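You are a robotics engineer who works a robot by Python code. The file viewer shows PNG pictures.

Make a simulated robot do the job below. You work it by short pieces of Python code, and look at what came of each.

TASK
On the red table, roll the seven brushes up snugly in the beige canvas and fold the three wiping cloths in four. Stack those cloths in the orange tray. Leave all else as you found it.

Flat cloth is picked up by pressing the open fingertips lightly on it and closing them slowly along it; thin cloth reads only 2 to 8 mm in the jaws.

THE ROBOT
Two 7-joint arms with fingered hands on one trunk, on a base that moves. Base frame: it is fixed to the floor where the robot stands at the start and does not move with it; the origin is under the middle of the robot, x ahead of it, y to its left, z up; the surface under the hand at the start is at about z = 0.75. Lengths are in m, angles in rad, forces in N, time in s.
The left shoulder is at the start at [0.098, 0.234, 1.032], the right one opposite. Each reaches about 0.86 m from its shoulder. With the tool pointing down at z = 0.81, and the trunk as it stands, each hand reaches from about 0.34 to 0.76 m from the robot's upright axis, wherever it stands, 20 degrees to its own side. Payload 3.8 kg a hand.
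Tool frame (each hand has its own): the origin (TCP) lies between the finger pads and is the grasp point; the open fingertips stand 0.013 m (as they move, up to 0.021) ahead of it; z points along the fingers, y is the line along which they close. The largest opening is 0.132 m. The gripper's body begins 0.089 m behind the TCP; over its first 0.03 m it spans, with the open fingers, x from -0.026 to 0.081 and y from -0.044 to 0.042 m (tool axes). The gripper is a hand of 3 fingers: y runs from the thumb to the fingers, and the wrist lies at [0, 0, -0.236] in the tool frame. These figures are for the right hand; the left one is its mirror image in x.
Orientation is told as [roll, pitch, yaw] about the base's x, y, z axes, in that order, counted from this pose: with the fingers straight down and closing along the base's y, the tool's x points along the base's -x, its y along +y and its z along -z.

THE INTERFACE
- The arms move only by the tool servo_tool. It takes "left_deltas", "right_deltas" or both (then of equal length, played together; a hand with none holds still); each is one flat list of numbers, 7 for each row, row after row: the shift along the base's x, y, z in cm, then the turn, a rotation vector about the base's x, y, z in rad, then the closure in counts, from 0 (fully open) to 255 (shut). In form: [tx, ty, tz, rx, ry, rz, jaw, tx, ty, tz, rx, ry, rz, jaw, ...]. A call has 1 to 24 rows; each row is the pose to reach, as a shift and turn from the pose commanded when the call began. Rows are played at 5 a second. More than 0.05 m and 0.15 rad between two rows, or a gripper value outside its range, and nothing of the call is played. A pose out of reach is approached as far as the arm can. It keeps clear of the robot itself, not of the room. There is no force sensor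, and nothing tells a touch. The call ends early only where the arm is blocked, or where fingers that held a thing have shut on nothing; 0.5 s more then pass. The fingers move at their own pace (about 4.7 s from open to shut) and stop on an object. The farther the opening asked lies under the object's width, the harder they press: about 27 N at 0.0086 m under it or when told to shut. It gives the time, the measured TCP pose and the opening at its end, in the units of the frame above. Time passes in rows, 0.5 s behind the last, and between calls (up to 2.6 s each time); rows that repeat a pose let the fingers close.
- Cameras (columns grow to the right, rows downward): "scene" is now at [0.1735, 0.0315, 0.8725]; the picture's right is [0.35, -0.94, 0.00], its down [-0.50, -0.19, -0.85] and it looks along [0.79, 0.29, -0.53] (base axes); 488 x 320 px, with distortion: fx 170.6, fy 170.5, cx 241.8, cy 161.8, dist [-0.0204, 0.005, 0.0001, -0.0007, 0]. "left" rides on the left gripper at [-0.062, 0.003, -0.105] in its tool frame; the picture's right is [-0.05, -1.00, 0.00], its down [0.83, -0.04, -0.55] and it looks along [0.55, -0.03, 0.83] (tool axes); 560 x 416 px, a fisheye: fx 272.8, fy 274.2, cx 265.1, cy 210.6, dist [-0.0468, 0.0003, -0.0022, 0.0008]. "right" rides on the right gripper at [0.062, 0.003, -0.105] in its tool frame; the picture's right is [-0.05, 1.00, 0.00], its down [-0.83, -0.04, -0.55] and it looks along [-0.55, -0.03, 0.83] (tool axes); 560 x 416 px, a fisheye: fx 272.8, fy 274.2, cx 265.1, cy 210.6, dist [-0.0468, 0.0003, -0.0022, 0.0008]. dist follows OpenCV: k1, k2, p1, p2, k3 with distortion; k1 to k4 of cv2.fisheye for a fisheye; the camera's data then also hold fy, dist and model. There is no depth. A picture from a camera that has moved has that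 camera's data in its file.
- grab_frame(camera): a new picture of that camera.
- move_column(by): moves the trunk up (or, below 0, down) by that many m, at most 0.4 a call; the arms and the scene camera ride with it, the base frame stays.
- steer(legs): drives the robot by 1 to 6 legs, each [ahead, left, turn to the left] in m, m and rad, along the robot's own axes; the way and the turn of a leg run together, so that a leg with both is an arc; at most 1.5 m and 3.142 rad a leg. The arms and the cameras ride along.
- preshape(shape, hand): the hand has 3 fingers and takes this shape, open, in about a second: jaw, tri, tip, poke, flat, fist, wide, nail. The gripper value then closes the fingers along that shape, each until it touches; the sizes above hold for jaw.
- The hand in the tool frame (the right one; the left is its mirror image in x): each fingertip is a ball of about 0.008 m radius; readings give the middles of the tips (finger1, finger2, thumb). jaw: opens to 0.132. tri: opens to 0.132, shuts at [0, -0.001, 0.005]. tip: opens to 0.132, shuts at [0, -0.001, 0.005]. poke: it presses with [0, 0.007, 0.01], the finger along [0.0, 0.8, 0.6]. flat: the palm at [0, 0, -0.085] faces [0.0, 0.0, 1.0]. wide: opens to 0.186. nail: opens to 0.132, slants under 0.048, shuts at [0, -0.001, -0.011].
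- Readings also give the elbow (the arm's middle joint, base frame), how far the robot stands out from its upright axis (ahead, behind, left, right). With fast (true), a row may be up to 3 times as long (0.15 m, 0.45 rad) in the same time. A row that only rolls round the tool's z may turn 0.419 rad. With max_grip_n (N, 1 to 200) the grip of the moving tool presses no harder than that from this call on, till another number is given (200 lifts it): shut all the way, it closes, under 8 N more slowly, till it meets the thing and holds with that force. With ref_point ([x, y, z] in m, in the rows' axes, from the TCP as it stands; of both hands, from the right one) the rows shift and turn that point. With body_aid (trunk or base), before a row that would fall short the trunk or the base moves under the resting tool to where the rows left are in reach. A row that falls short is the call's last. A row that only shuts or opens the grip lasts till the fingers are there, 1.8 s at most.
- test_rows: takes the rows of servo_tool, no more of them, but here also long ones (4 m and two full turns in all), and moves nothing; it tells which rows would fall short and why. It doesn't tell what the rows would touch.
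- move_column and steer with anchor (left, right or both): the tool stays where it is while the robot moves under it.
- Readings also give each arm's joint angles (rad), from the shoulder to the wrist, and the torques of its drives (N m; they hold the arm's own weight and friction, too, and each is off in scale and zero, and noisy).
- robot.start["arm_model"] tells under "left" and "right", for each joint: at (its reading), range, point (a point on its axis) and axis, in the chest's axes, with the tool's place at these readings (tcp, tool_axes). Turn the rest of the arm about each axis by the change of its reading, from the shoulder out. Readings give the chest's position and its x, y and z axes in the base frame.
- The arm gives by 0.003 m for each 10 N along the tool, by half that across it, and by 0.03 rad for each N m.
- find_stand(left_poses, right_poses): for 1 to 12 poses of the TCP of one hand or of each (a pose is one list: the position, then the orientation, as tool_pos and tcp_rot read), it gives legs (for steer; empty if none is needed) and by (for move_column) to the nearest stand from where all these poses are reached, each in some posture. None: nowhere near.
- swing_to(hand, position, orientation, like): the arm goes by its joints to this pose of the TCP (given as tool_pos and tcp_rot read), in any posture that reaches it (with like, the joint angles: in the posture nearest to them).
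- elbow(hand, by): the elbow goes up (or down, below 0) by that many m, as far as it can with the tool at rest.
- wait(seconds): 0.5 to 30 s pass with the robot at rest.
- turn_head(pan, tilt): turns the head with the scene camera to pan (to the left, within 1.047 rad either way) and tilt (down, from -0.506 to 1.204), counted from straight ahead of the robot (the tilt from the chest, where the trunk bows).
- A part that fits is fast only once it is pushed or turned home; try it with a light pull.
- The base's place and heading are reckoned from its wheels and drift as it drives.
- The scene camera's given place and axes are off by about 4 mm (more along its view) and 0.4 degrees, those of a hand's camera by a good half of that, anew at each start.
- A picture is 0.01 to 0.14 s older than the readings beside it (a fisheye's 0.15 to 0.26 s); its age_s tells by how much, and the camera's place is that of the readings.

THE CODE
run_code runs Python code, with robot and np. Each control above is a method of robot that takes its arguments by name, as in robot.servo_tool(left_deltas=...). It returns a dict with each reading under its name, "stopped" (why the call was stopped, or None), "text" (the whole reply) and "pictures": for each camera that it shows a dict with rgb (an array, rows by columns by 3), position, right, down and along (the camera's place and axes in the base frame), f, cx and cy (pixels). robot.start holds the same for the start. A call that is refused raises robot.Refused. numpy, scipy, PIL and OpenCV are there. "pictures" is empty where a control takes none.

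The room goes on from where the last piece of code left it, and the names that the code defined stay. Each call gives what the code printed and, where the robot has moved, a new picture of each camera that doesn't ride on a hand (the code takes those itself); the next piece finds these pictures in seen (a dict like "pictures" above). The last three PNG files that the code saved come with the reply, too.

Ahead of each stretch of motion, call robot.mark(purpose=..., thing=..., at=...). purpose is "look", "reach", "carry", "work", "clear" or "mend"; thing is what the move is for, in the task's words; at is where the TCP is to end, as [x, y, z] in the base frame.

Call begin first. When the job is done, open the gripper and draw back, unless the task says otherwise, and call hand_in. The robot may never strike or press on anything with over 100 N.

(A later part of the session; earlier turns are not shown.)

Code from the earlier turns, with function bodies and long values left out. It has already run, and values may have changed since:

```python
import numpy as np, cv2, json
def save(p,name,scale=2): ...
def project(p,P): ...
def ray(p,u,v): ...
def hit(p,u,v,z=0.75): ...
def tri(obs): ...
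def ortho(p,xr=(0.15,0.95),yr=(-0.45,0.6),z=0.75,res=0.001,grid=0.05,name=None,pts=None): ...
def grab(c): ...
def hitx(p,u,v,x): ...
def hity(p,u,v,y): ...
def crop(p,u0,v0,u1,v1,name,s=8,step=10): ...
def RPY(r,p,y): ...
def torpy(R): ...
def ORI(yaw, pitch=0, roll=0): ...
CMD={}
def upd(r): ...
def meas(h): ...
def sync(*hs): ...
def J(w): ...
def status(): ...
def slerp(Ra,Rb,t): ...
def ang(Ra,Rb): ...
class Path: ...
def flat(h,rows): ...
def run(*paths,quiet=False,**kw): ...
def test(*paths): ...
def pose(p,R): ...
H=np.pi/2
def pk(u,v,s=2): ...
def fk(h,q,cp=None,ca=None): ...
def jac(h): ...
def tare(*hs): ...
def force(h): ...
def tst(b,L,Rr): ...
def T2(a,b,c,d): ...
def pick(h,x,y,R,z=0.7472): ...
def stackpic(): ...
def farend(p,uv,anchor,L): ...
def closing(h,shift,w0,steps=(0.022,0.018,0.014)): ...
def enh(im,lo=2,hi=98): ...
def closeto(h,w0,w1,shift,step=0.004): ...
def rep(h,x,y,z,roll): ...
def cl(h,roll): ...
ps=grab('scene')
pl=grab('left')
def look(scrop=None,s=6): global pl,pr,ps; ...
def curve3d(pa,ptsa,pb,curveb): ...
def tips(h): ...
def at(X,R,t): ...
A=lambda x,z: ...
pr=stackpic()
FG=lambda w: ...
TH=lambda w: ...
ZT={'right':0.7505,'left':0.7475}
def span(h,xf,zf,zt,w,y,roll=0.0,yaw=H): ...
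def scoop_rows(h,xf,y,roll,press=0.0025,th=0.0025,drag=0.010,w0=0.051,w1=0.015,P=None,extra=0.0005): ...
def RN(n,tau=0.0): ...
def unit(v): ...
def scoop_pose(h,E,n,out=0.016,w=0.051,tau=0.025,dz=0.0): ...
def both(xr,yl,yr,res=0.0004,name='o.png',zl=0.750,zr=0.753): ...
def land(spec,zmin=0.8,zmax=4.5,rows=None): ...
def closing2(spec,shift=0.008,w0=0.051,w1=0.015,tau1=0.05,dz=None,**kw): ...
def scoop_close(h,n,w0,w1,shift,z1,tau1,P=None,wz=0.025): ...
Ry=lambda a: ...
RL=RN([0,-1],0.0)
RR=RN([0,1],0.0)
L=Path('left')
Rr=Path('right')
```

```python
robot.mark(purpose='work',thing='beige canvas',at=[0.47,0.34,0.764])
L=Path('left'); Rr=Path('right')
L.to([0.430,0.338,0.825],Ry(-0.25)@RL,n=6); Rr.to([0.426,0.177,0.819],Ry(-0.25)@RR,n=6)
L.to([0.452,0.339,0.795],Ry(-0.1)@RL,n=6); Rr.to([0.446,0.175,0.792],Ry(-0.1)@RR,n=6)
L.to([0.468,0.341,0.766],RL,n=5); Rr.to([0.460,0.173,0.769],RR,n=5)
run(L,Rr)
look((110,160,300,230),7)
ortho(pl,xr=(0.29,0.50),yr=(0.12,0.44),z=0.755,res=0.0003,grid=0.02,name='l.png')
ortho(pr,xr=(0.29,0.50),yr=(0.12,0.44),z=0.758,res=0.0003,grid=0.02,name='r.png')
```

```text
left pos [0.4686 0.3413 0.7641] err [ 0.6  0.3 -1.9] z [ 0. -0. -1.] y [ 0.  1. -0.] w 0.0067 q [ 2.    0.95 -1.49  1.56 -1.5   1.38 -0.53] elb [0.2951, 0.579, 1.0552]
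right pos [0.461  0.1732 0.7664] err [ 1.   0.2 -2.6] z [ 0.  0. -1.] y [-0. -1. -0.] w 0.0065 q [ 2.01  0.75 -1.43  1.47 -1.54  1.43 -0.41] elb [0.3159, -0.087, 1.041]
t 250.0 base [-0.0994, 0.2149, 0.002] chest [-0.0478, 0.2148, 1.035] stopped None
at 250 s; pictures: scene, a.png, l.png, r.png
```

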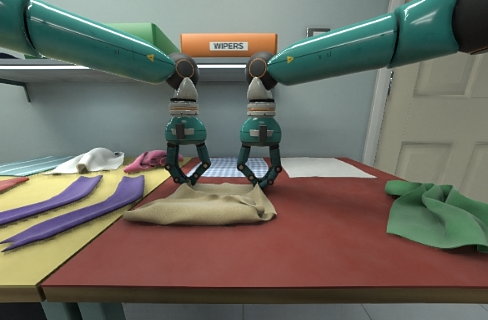

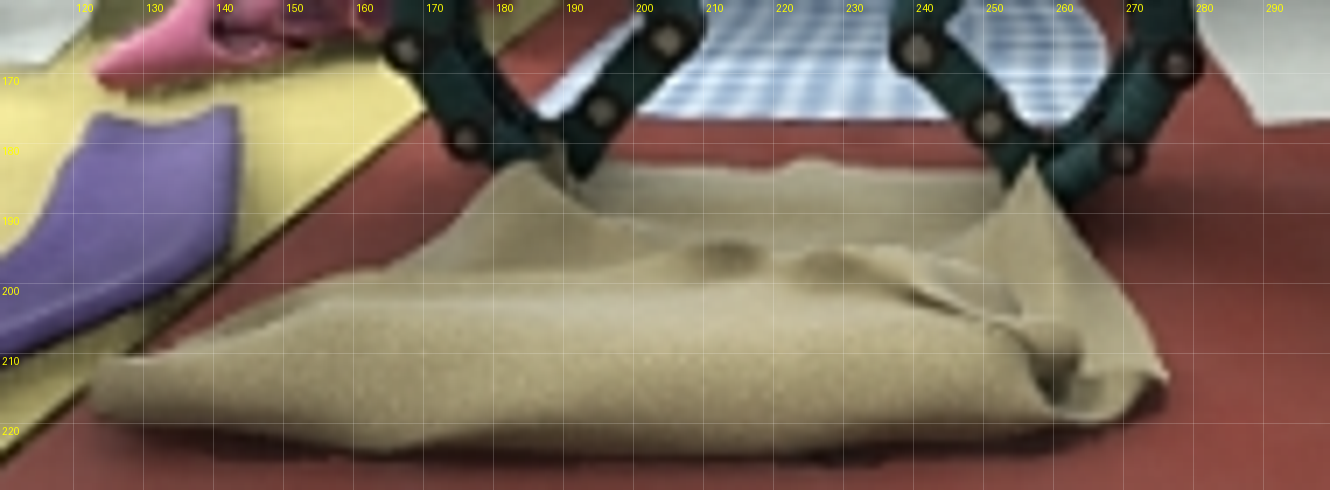

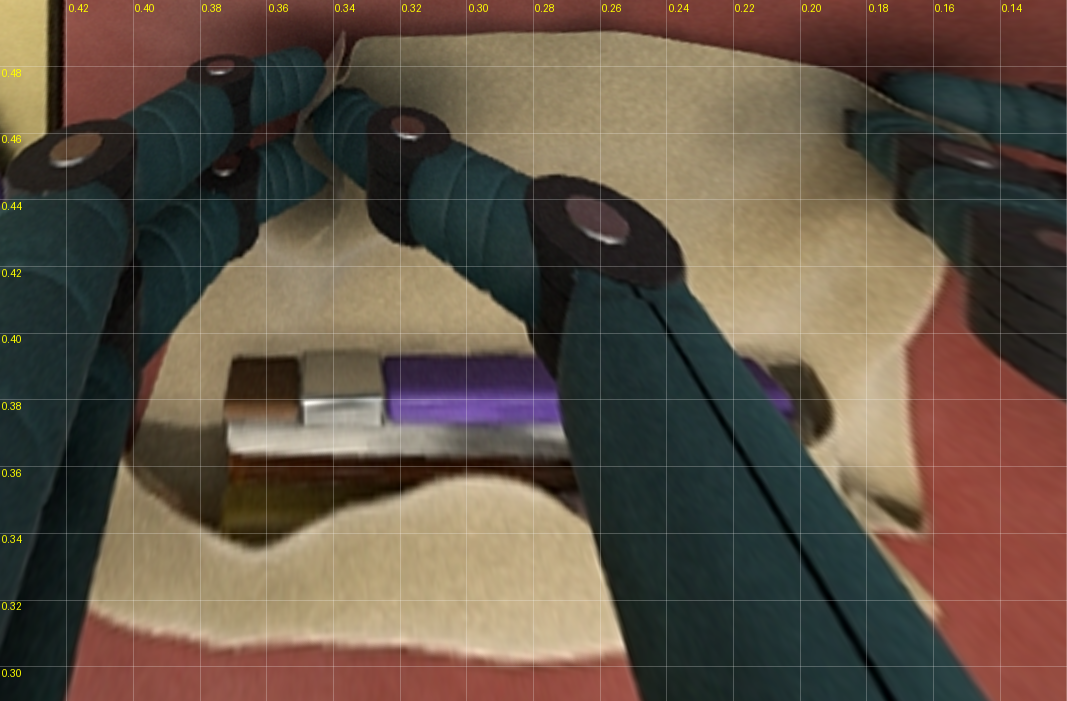

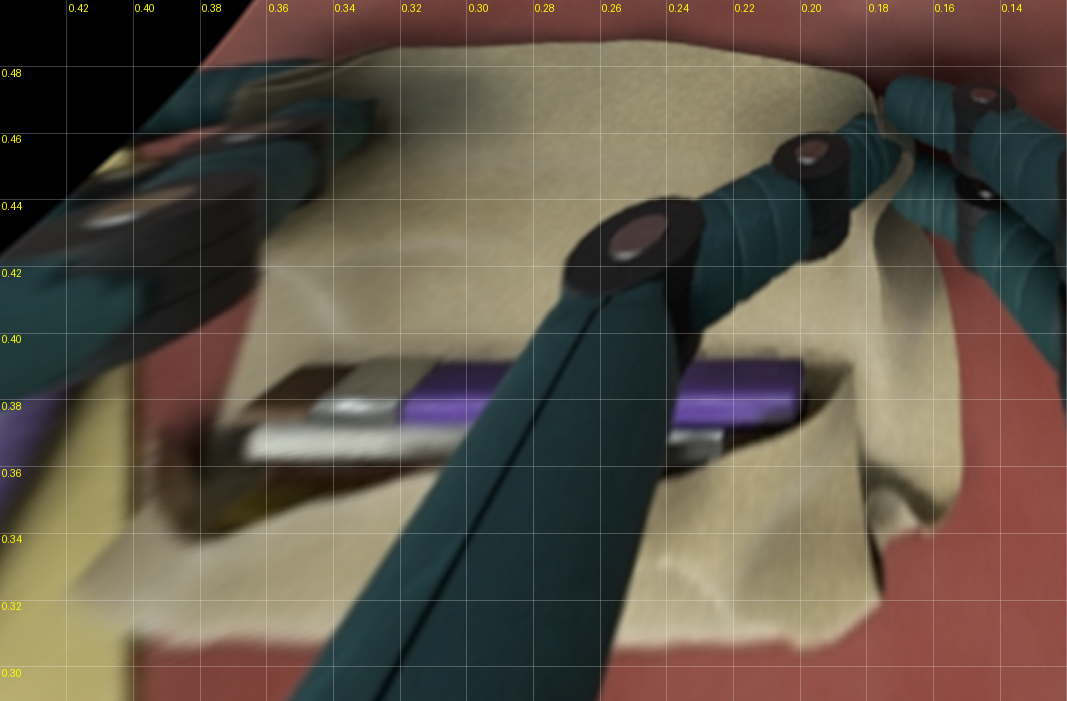

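```python
def two(h,F,T,y,roll=0.0):
    """pose (yaw H) with the finger tip centres at F=(x,height over table) and the thumb tip centre at T"""
    d=np.array([T[0]-F[0],T[1]-F[1]]); D=np.linalg.norm(d); w=max(np.sqrt(max(D*D-0.0015**2,0))-0.017,0)
    v=TH(w)-FG(w); a0=np.arctan2(0.0015,w+0.017)
    pitch=-(np.arctan2(d[1],d[0])-a0)
    R=ORI(H,pitch,roll)
    return at([F[0],y,ZT[h]+F[1]],R,FG(w)),R,J(w)
robot.mark(purpose='clear',thing='far corners of the beige canvas',at=[0.468,0.36,0.80])
L=Path('left'); Rr=Path('right')
L.to(d=[0,0.016,0.008],j=J(0.03),n=6); Rr.to(d=[0,-0.016,0.008],j=J(0.03),n=6)
L.to(d=[0,0.008,0.03],j=J(0.042),n=2); Rr.to(d=[0,-0.008,0.03],j=J(0.042),n=2)
run(L,Rr,quiet=True)
robot.mark(purpose='reach',thing='bundle of brushes in the canvas',at=[0.355,0.35,0.80])
L=Path('left'); Rr=Path('right')
YL,YR=0.350,0.220
p,R,j=two('left',(0.300,0.05),(0.406,0.052),YL,-0.02); L.to(p,R,j,n=12,via=[(L.p+p)/2+np.array([0,0.01,0.02])])
p,R,j=two('right',(0.300,0.05),(0.406,0.052),YR,0.02); Rr.to(p,R,j,n=12,via=[(Rr.p+p)/2+np.array([0,-0.01,0.02])])
run(L,Rr)
look((110,160,300,235),7)
```

```text
left pos [0.3529 0.3502 0.8013] err [ 0.4  0.1 -1.9] z [ 0.   -0.02 -1.  ] y [-1. -0. -0.] w 0.0871 q [ 2.1   1.17 -1.53  2.08 -1.47  1.34  1.35] elb [0.26, 0.632, 1.097]
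right pos [0.3536 0.2197 0.8035] err [ 1.1 -0.2 -2.7] z [ 0.    0.02 -1.  ] y [-1. -0. -0.] w 0.0875 q [ 2.12  0.75 -1.45  1.84 -1.49  1.42  1.54] elb [0.316, -0.0791, 1.0768]
t 254.9 base [-0.0994, 0.2149, 0.002] chest [-0.0477, 0.2147, 1.0352] stopped None
at 255 s; pictures: scene, r.png, l.png, a.png
```

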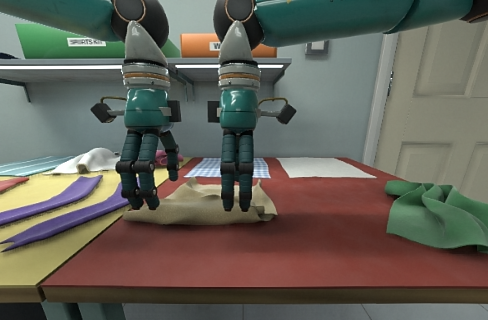

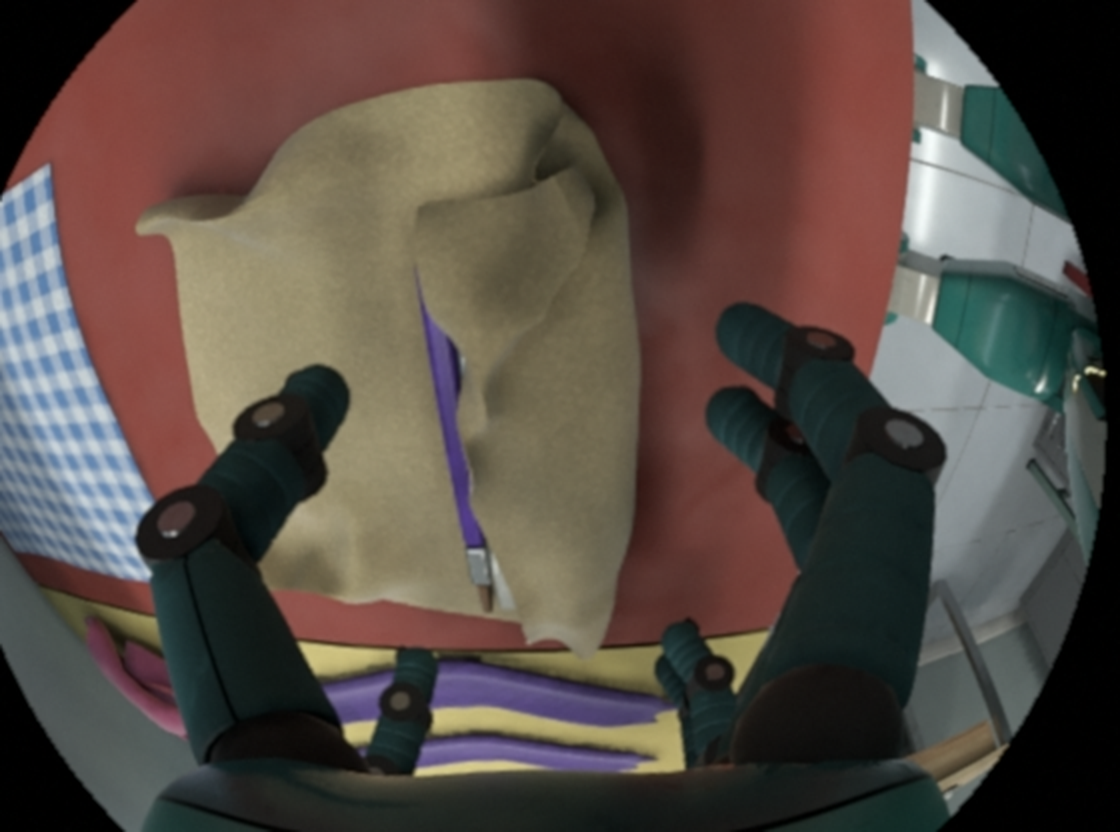

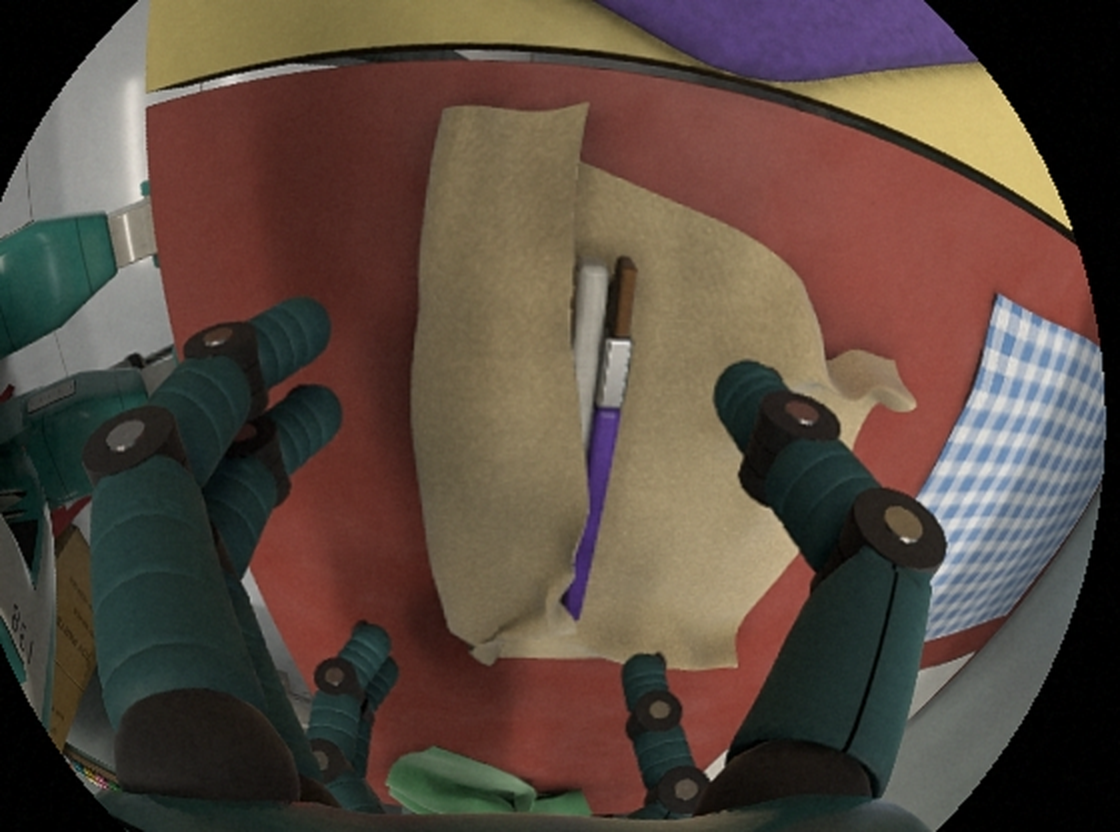

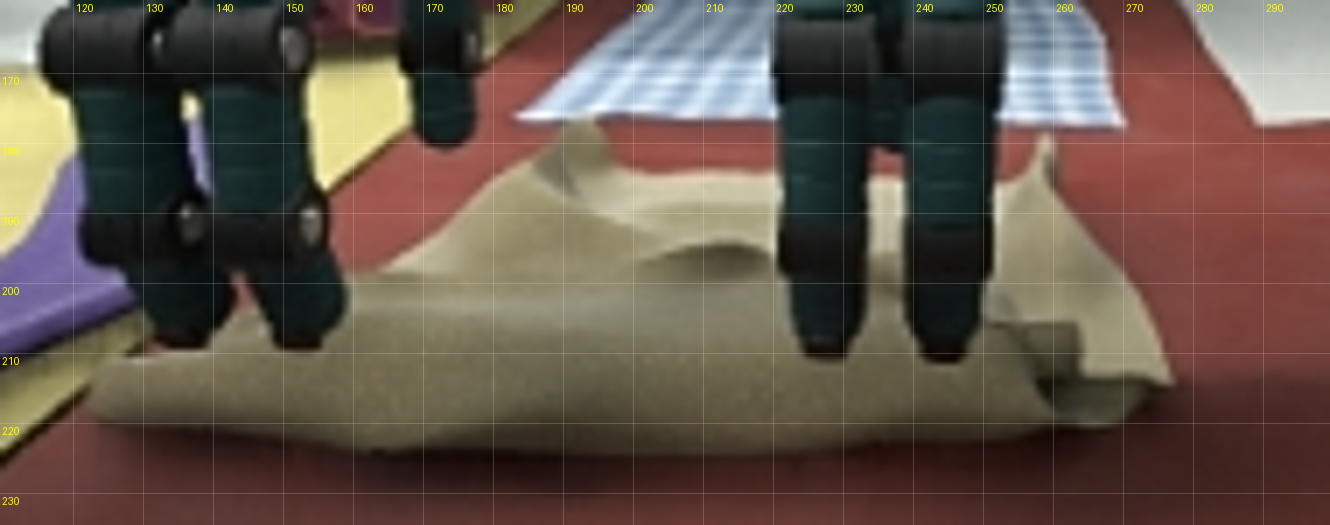

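```python
ortho(pl,xr=(0.28,0.51),yr=(0.12,0.44),z=0.762,res=0.0003,grid=0.02,name='l.png')
ortho(pr,xr=(0.28,0.51),yr=(0.12,0.44),z=0.765,res=0.0003,grid=0.02,name='r.png')
```

```text
at 255 s; pictures: l.png, r.png
```

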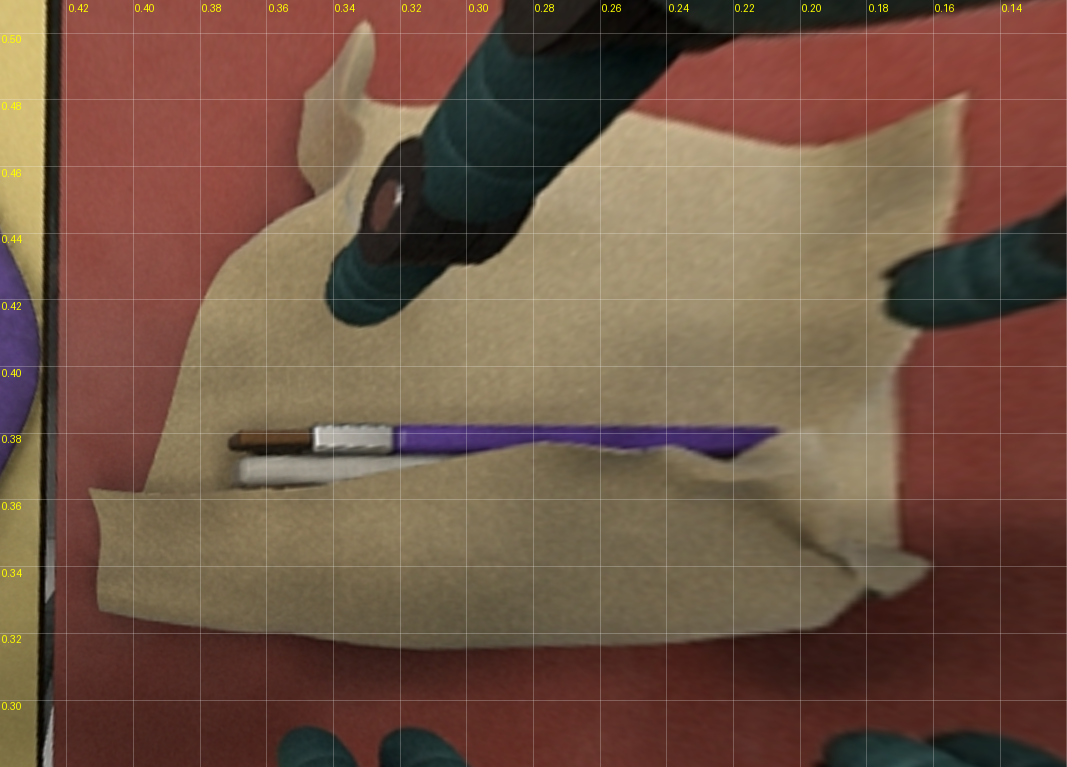

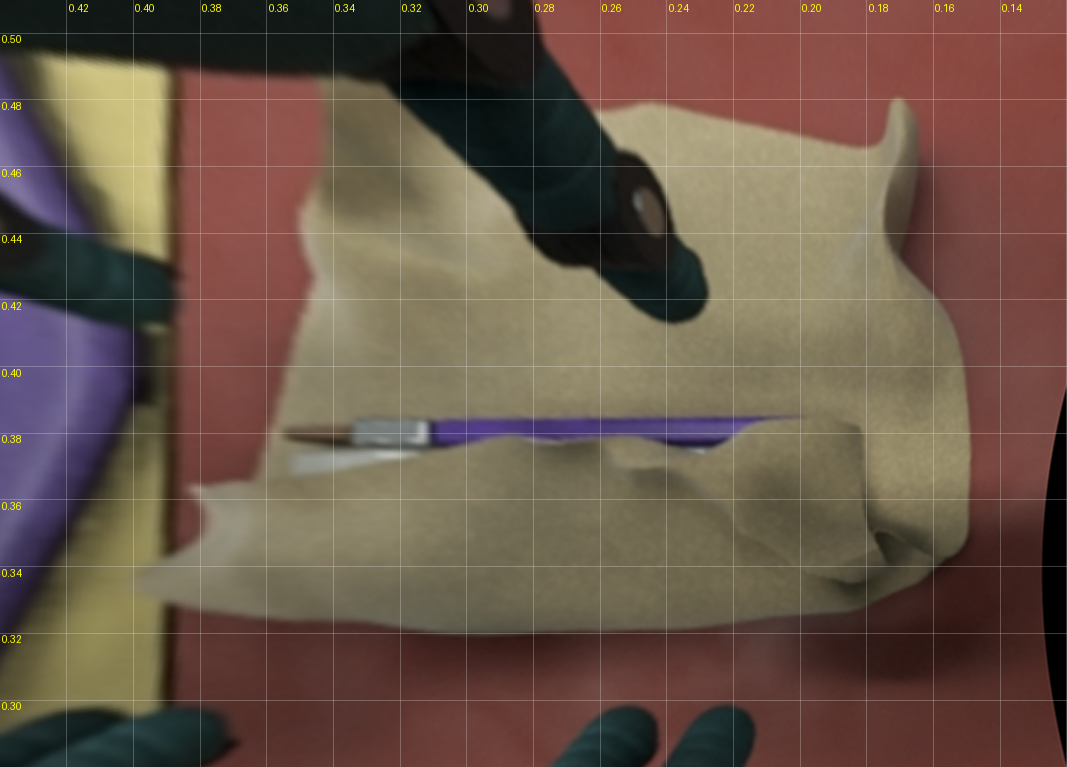

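```python
YL,YR=0.337,0.220
RO={'left':-0.02,'right':0.02}; YY={'left':YL,'right':YR}; DX={'left':0.0,'right':0.002}
def knead(seq,hands=('left','right'),P=None):
    """seq: list of (F,T,rows); both hands follow, tips interpolated linearly"""
    out=[]
    for h in hands:
        Q=Path(h); 
        p,R,j=CMD[h]; w=0.132*(1-j/255); f=p+R@FG(w); t=p+R@TH(w)
        F0=np.array([f[0]-DX[h],f[2]-ZT[h]]); T0=np.array([t[0]-DX[h],t[2]-ZT[h]]); y0=f[1]
        for k,(F,T,n) in enumerate(seq):
            F=np.array(F[h] if isinstance(F,dict) else F,float);T=np.array(T[h] if isinstance(T,dict) else T,float)
            for i in range(1,n+1):
                a=i/n; y=y0+(YY[h]-y0)*a if k==0 else YY[h]
                Q.to(*two(h,F0+(F-F0)*a+[DX[h],0],T0+(T-T0)*a+[DX[h],0],y,RO[h]),n=1)
            F0,T0=F,T
        out.append(Q)
    return out
def tipsx():
    for h in ('left','right'):
        t=tips(h); print(h,'F',t[:2,0].mean().round(4),(t[:2,2].mean()-ZT[h]).round(4),'T',t[2,0],(t[2,2]-ZT[h]).round(4))
robot.mark(purpose='work',thing='roll of brushes in the beige canvas',at=[0.364,0.337,0.772])
run(*knead([((0.302,0.022),(0.396,0.020),3),((0.305,0.010),(0.393,0.0075),3),((0.318,0.013),(0.392,0.007),4),((0.328,0.021),(0.392,0.007),4)]),max_grip_n=12)
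tipsx(); look((110,160,300,235),7)
```

```text
left pos [0.3611 0.3365 0.767 ] err [ 0.5 -0.5  0.8] z [-0.23 -0.02 -0.97] y [-0.97  0.    0.23] w 0.0468 q [ 2.02  1.03 -1.54  1.79 -1.3   1.4   1.15] elb [0.284, 0.6002, 1.0669]
right pos [0.3636 0.2205 0.77  ] err [1.  0.5 0.8] z [-0.23  0.02 -0.97] y [-0.97 -0.    0.23] w 0.0475 q [ 2.02  0.68 -1.43  1.56 -1.33  1.47  1.3 ] elb [0.3201, -0.0652, 1.0399]
t 258.2 base [-0.0994, 0.2149, 0.002] chest [-0.0489, 0.2149, 1.0369] stopped None
left F 0.3278 0.0211 T 0.3912 0.0079
right F 0.3304 0.0217 T 0.3932 0.0092
at 258 s; pictures: scene, r.png, l.png, a.png
```

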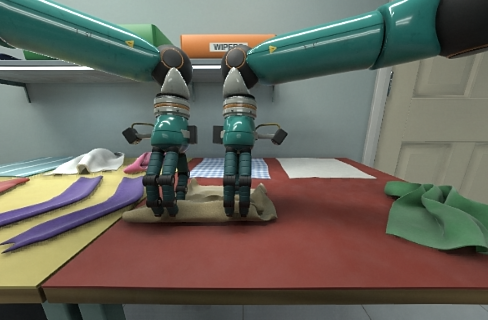

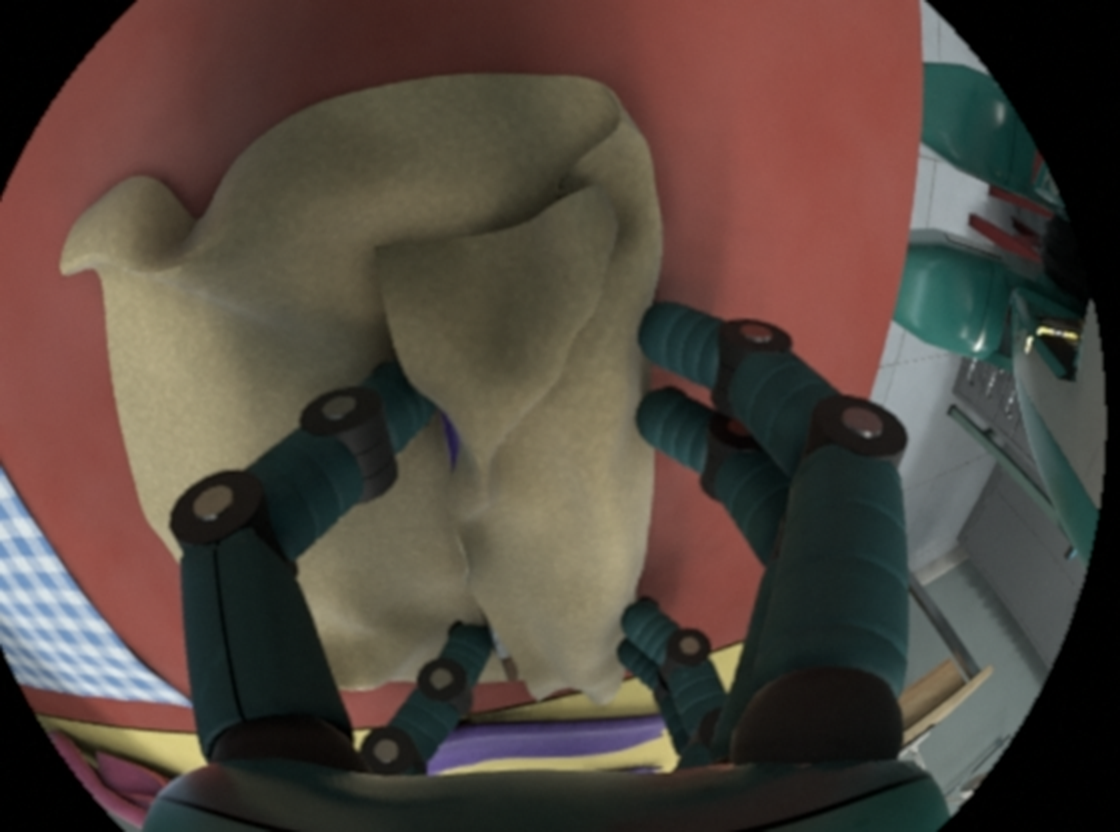

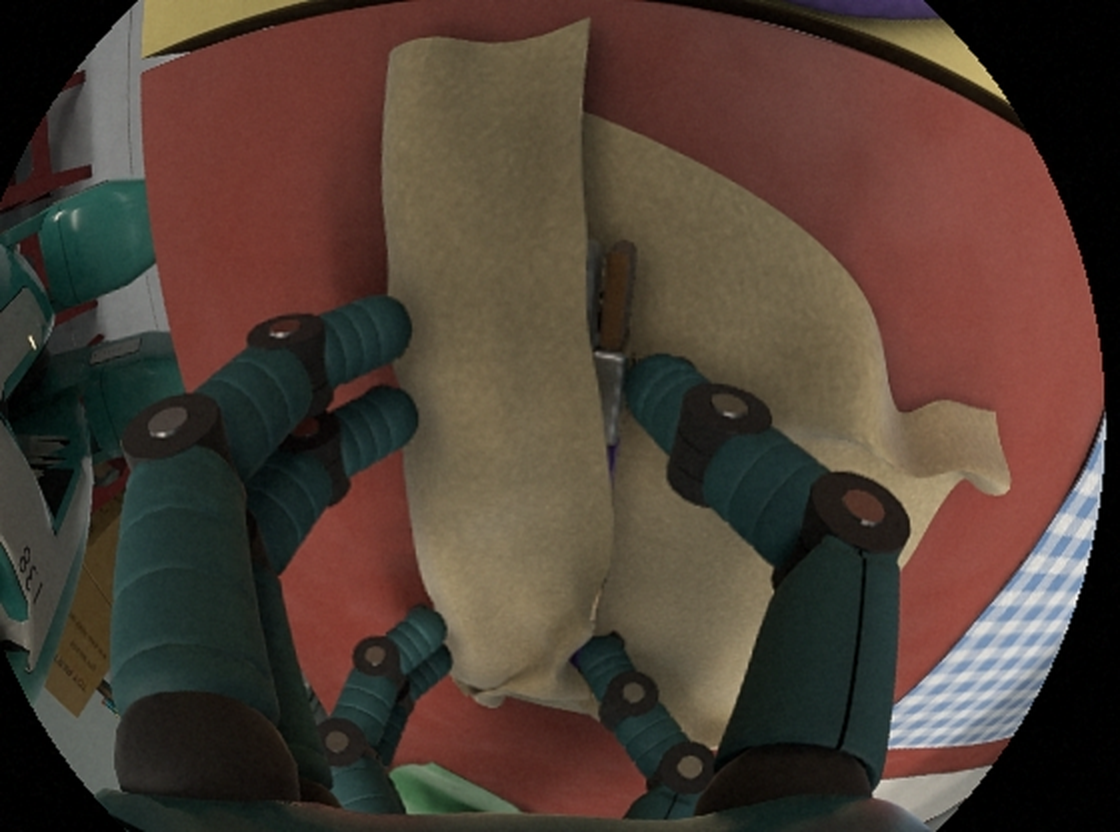

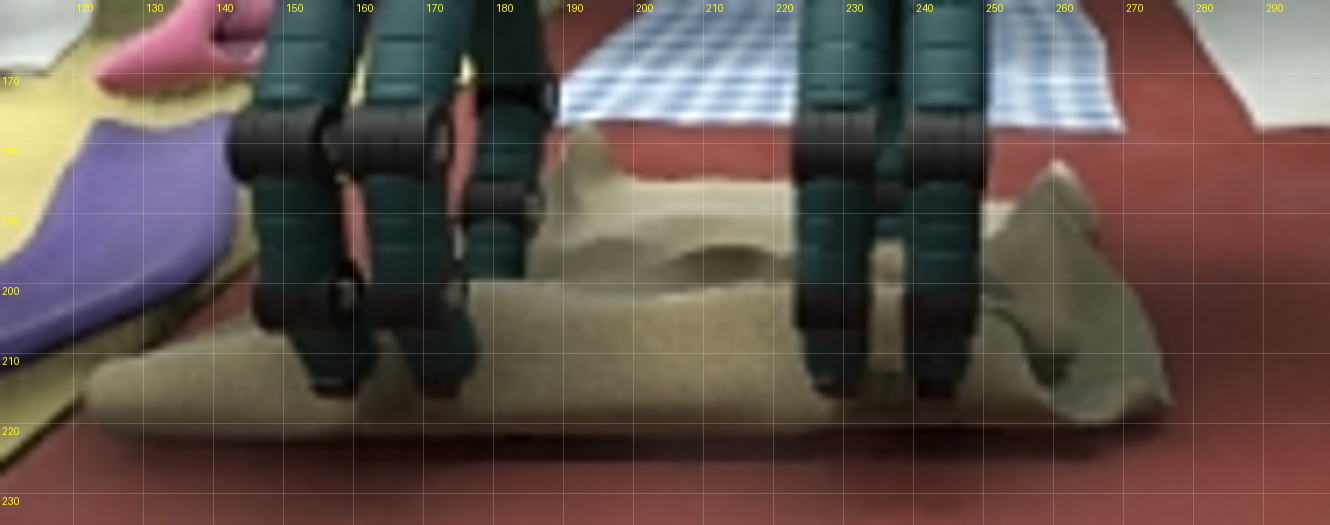

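```python
run(*knead([((0.335,0.029),(0.392,0.007),3),({'left':(0.344,0.036),'right':(0.342,0.035)},(0.392,0.007),3)]))
tipsx(); look((110,160,300,235),7)
```

```text
left pos [0.3702 0.3365 0.7715] err [ 0.1 -0.3 -1.8] z [-0.54 -0.02 -0.84] y [-0.84  0.01  0.54] w 0.0387 q [ 1.97  0.86 -1.52  1.38 -1.04  1.67  0.9 ] elb [0.3041, 0.557, 1.0388]
right pos [0.3719 0.2204 0.7756] err [ 0.9  0.2 -0.2] z [-0.51  0.02 -0.86] y [-0.86 -0.01  0.51] w 0.0389 q [ 1.98  0.55 -1.39  1.17 -1.11  1.69  1.05] elb [0.322, -0.028, 1.0161]
t 259.9 base [-0.0994, 0.2149, 0.002] chest [-0.0487, 0.215, 1.0369] stopped None
left F 0.3448 0.0352 T 0.3904 0.0055
right F 0.3453 0.0357 T 0.3918 0.0094
at 260 s; pictures: scene, r.png, l.png, a.png
```

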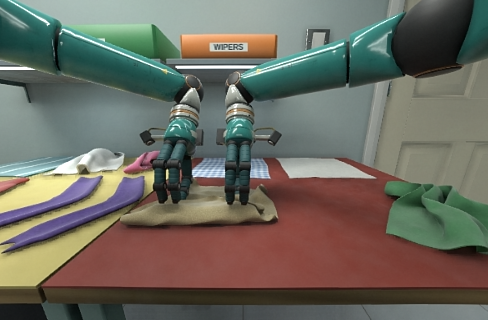

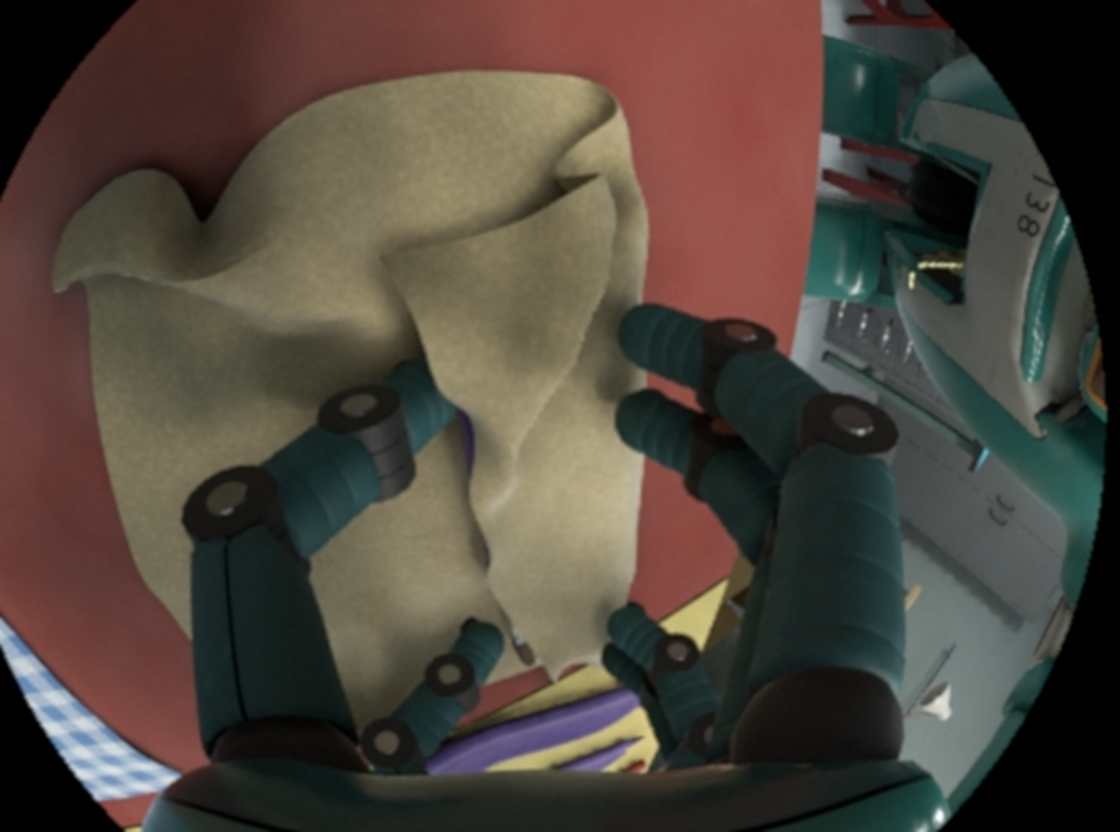

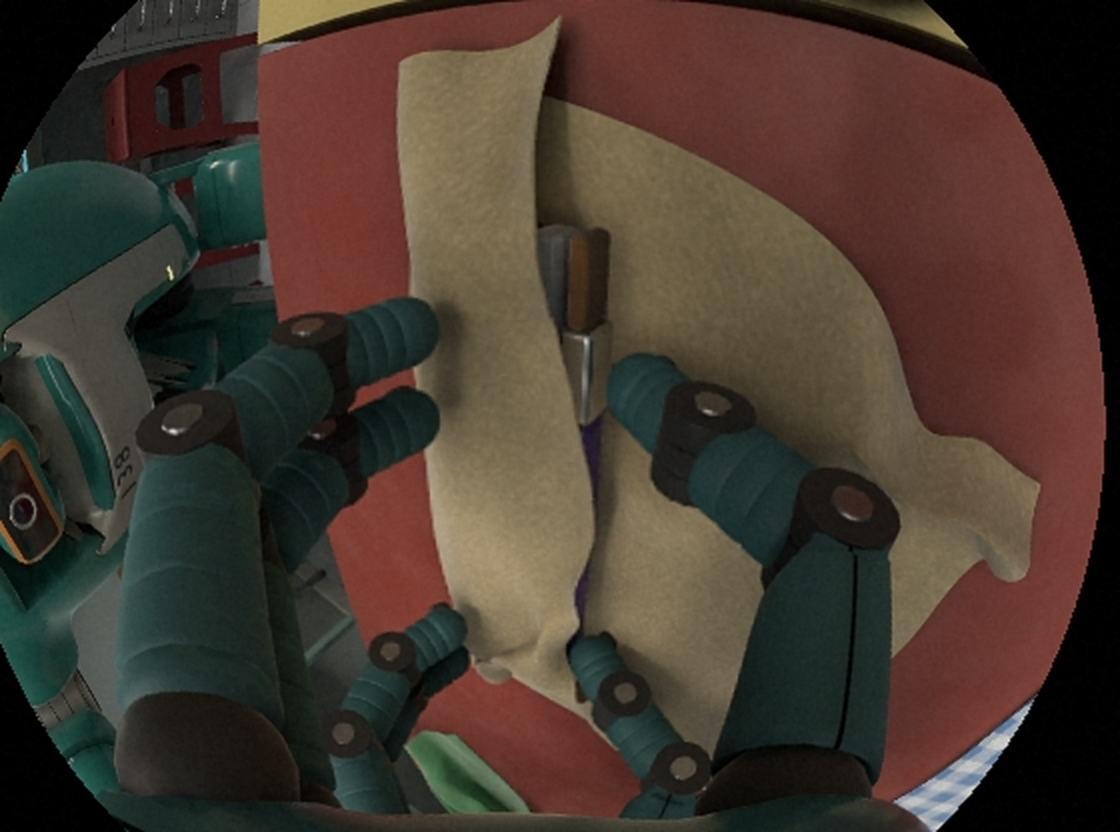

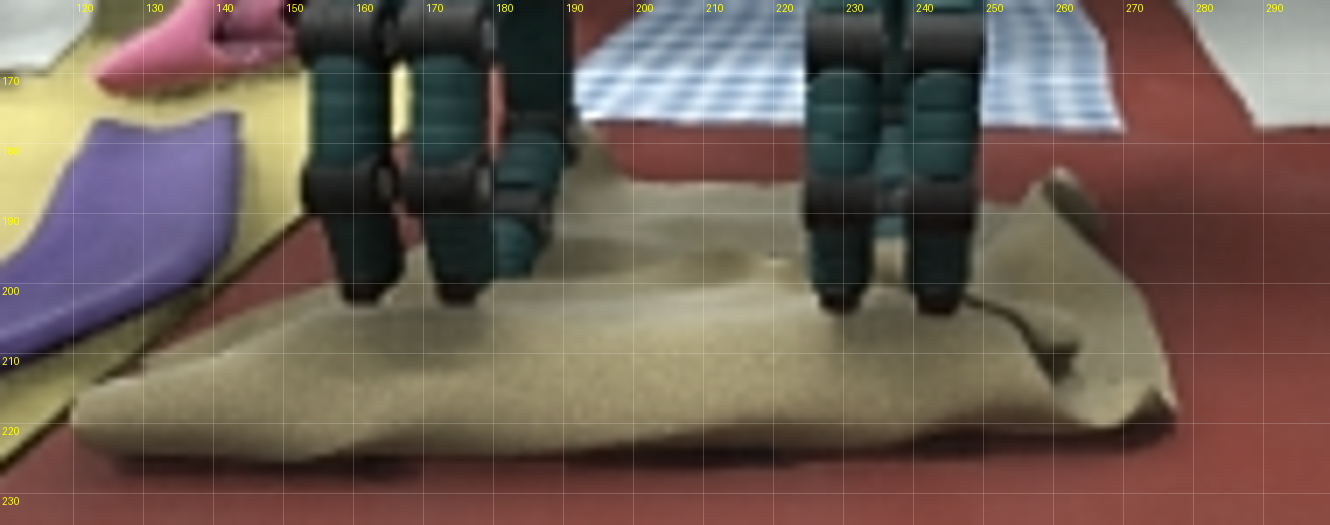

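```python
robot.mark(purpose='mend',thing='roll of brushes in the beige canvas',at=[0.366,0.337,0.765])
T=(0.392,0.008)
run(*knead([((0.322,0.040),T,4),((0.302,0.024),T,4),((0.305,0.0085),T,2),((0.327,0.009),T,5),((0.337,0.014),T,3)]))
tipsx(); look((110,160,300,235),7)
```

```text
left pos [0.3653 0.3372 0.7639] err [0.7 0.2 0.6] z [-0.13 -0.02 -0.99] y [-0.99 -0.    0.13] w 0.0473 q [ 2.04  1.06 -1.57  1.88 -1.38  1.33  1.22] elb [0.28, 0.6071, 1.075]
right pos [0.3676 0.2202 0.7671] err [1.  0.2 0.8] z [-0.13  0.02 -0.99] y [-0.99 -0.    0.13] w 0.0468 q [ 2.05  0.7  -1.47  1.65 -1.41  1.41  1.37] elb [0.3189, -0.0692, 1.0489]
t 264.0 base [-0.0994, 0.2149, 0.002] chest [-0.0487, 0.215, 1.0365] stopped None
left F 0.3346 0.0151 T 0.3984 0.0078
right F 0.3366 0.0158 T 0.3985 0.0088
at 264 s; pictures: scene, r.png, l.png, a.png
```

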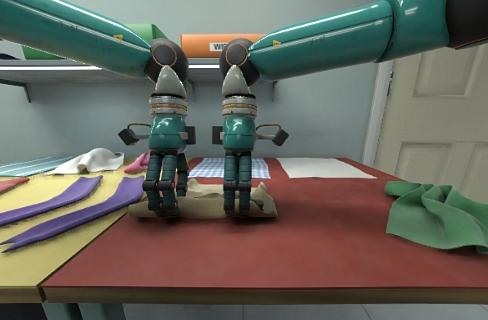

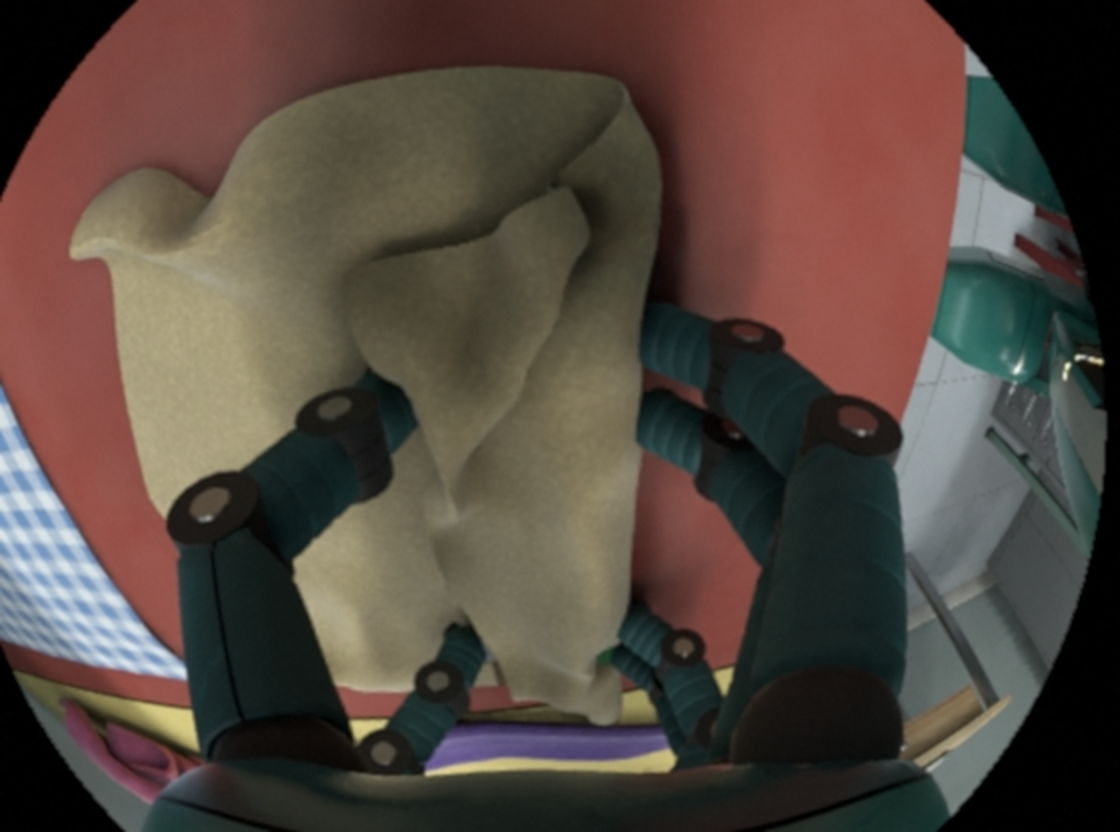

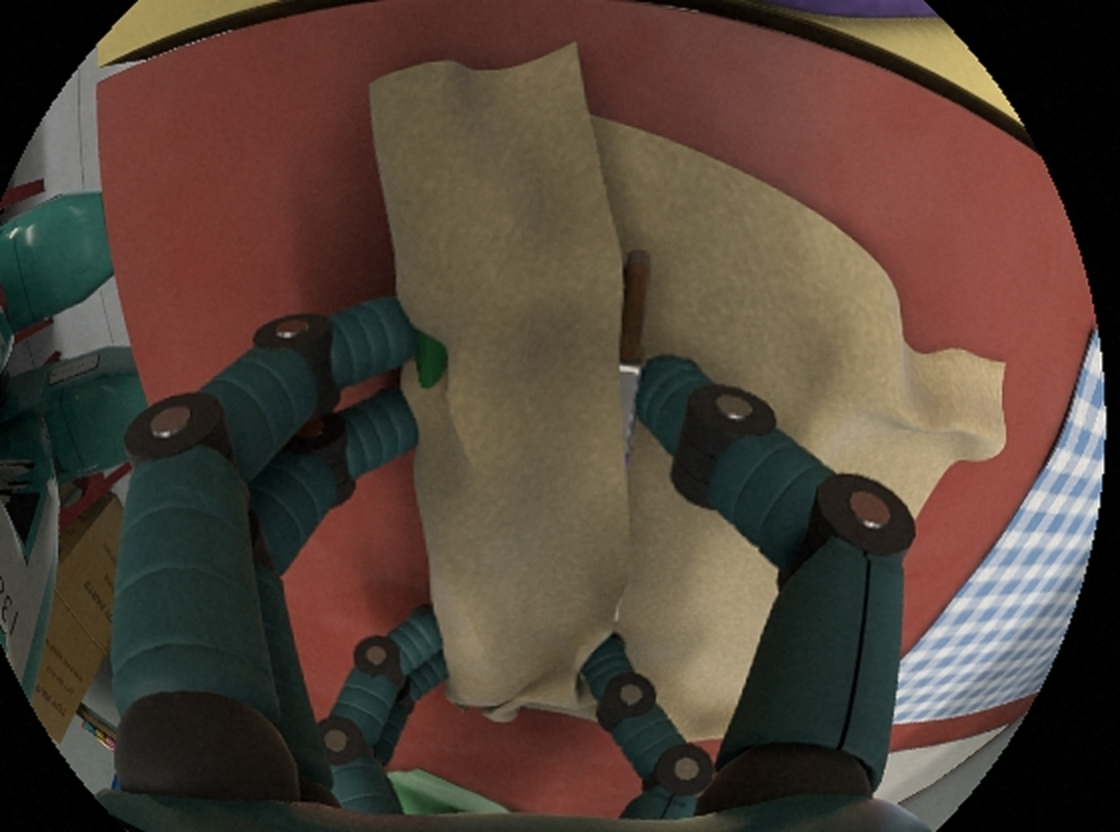

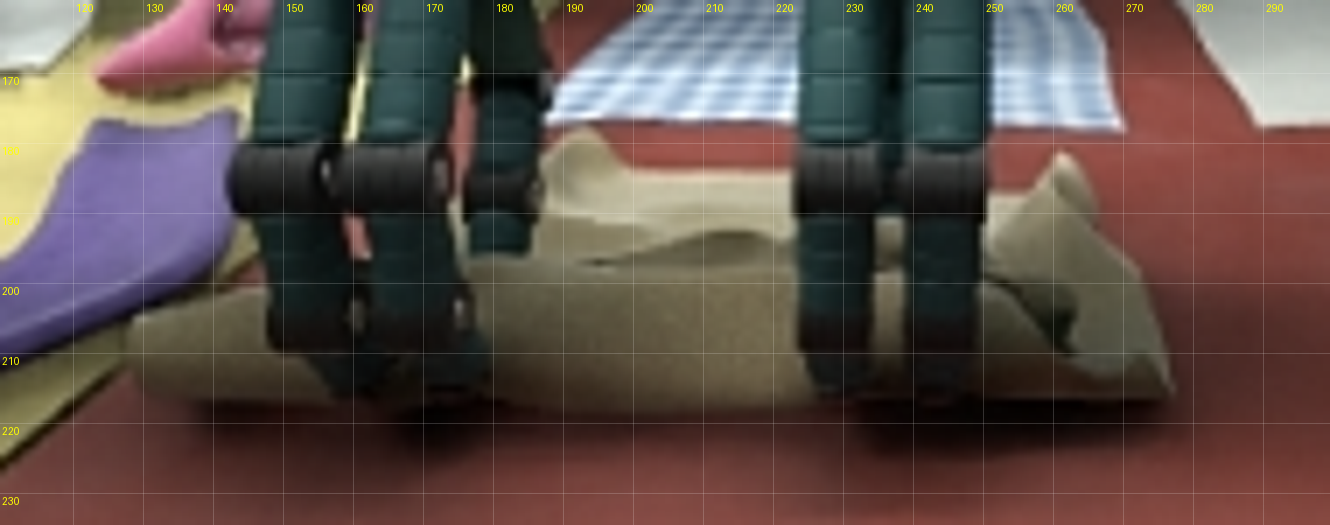

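```python
ortho(pl,xr=(0.30,0.52),yr=(0.12,0.44),z=0.752,res=0.0003,grid=0.02,name='l.png')
ortho(pr,xr=(0.30,0.52),yr=(0.12,0.44),z=0.755,res=0.0003,grid=0.02,name='r.png')
crop(pl,170,10,370,240,'a.png',5)
```

```text
at 264 s; pictures: l.png, r.png, a.png
```

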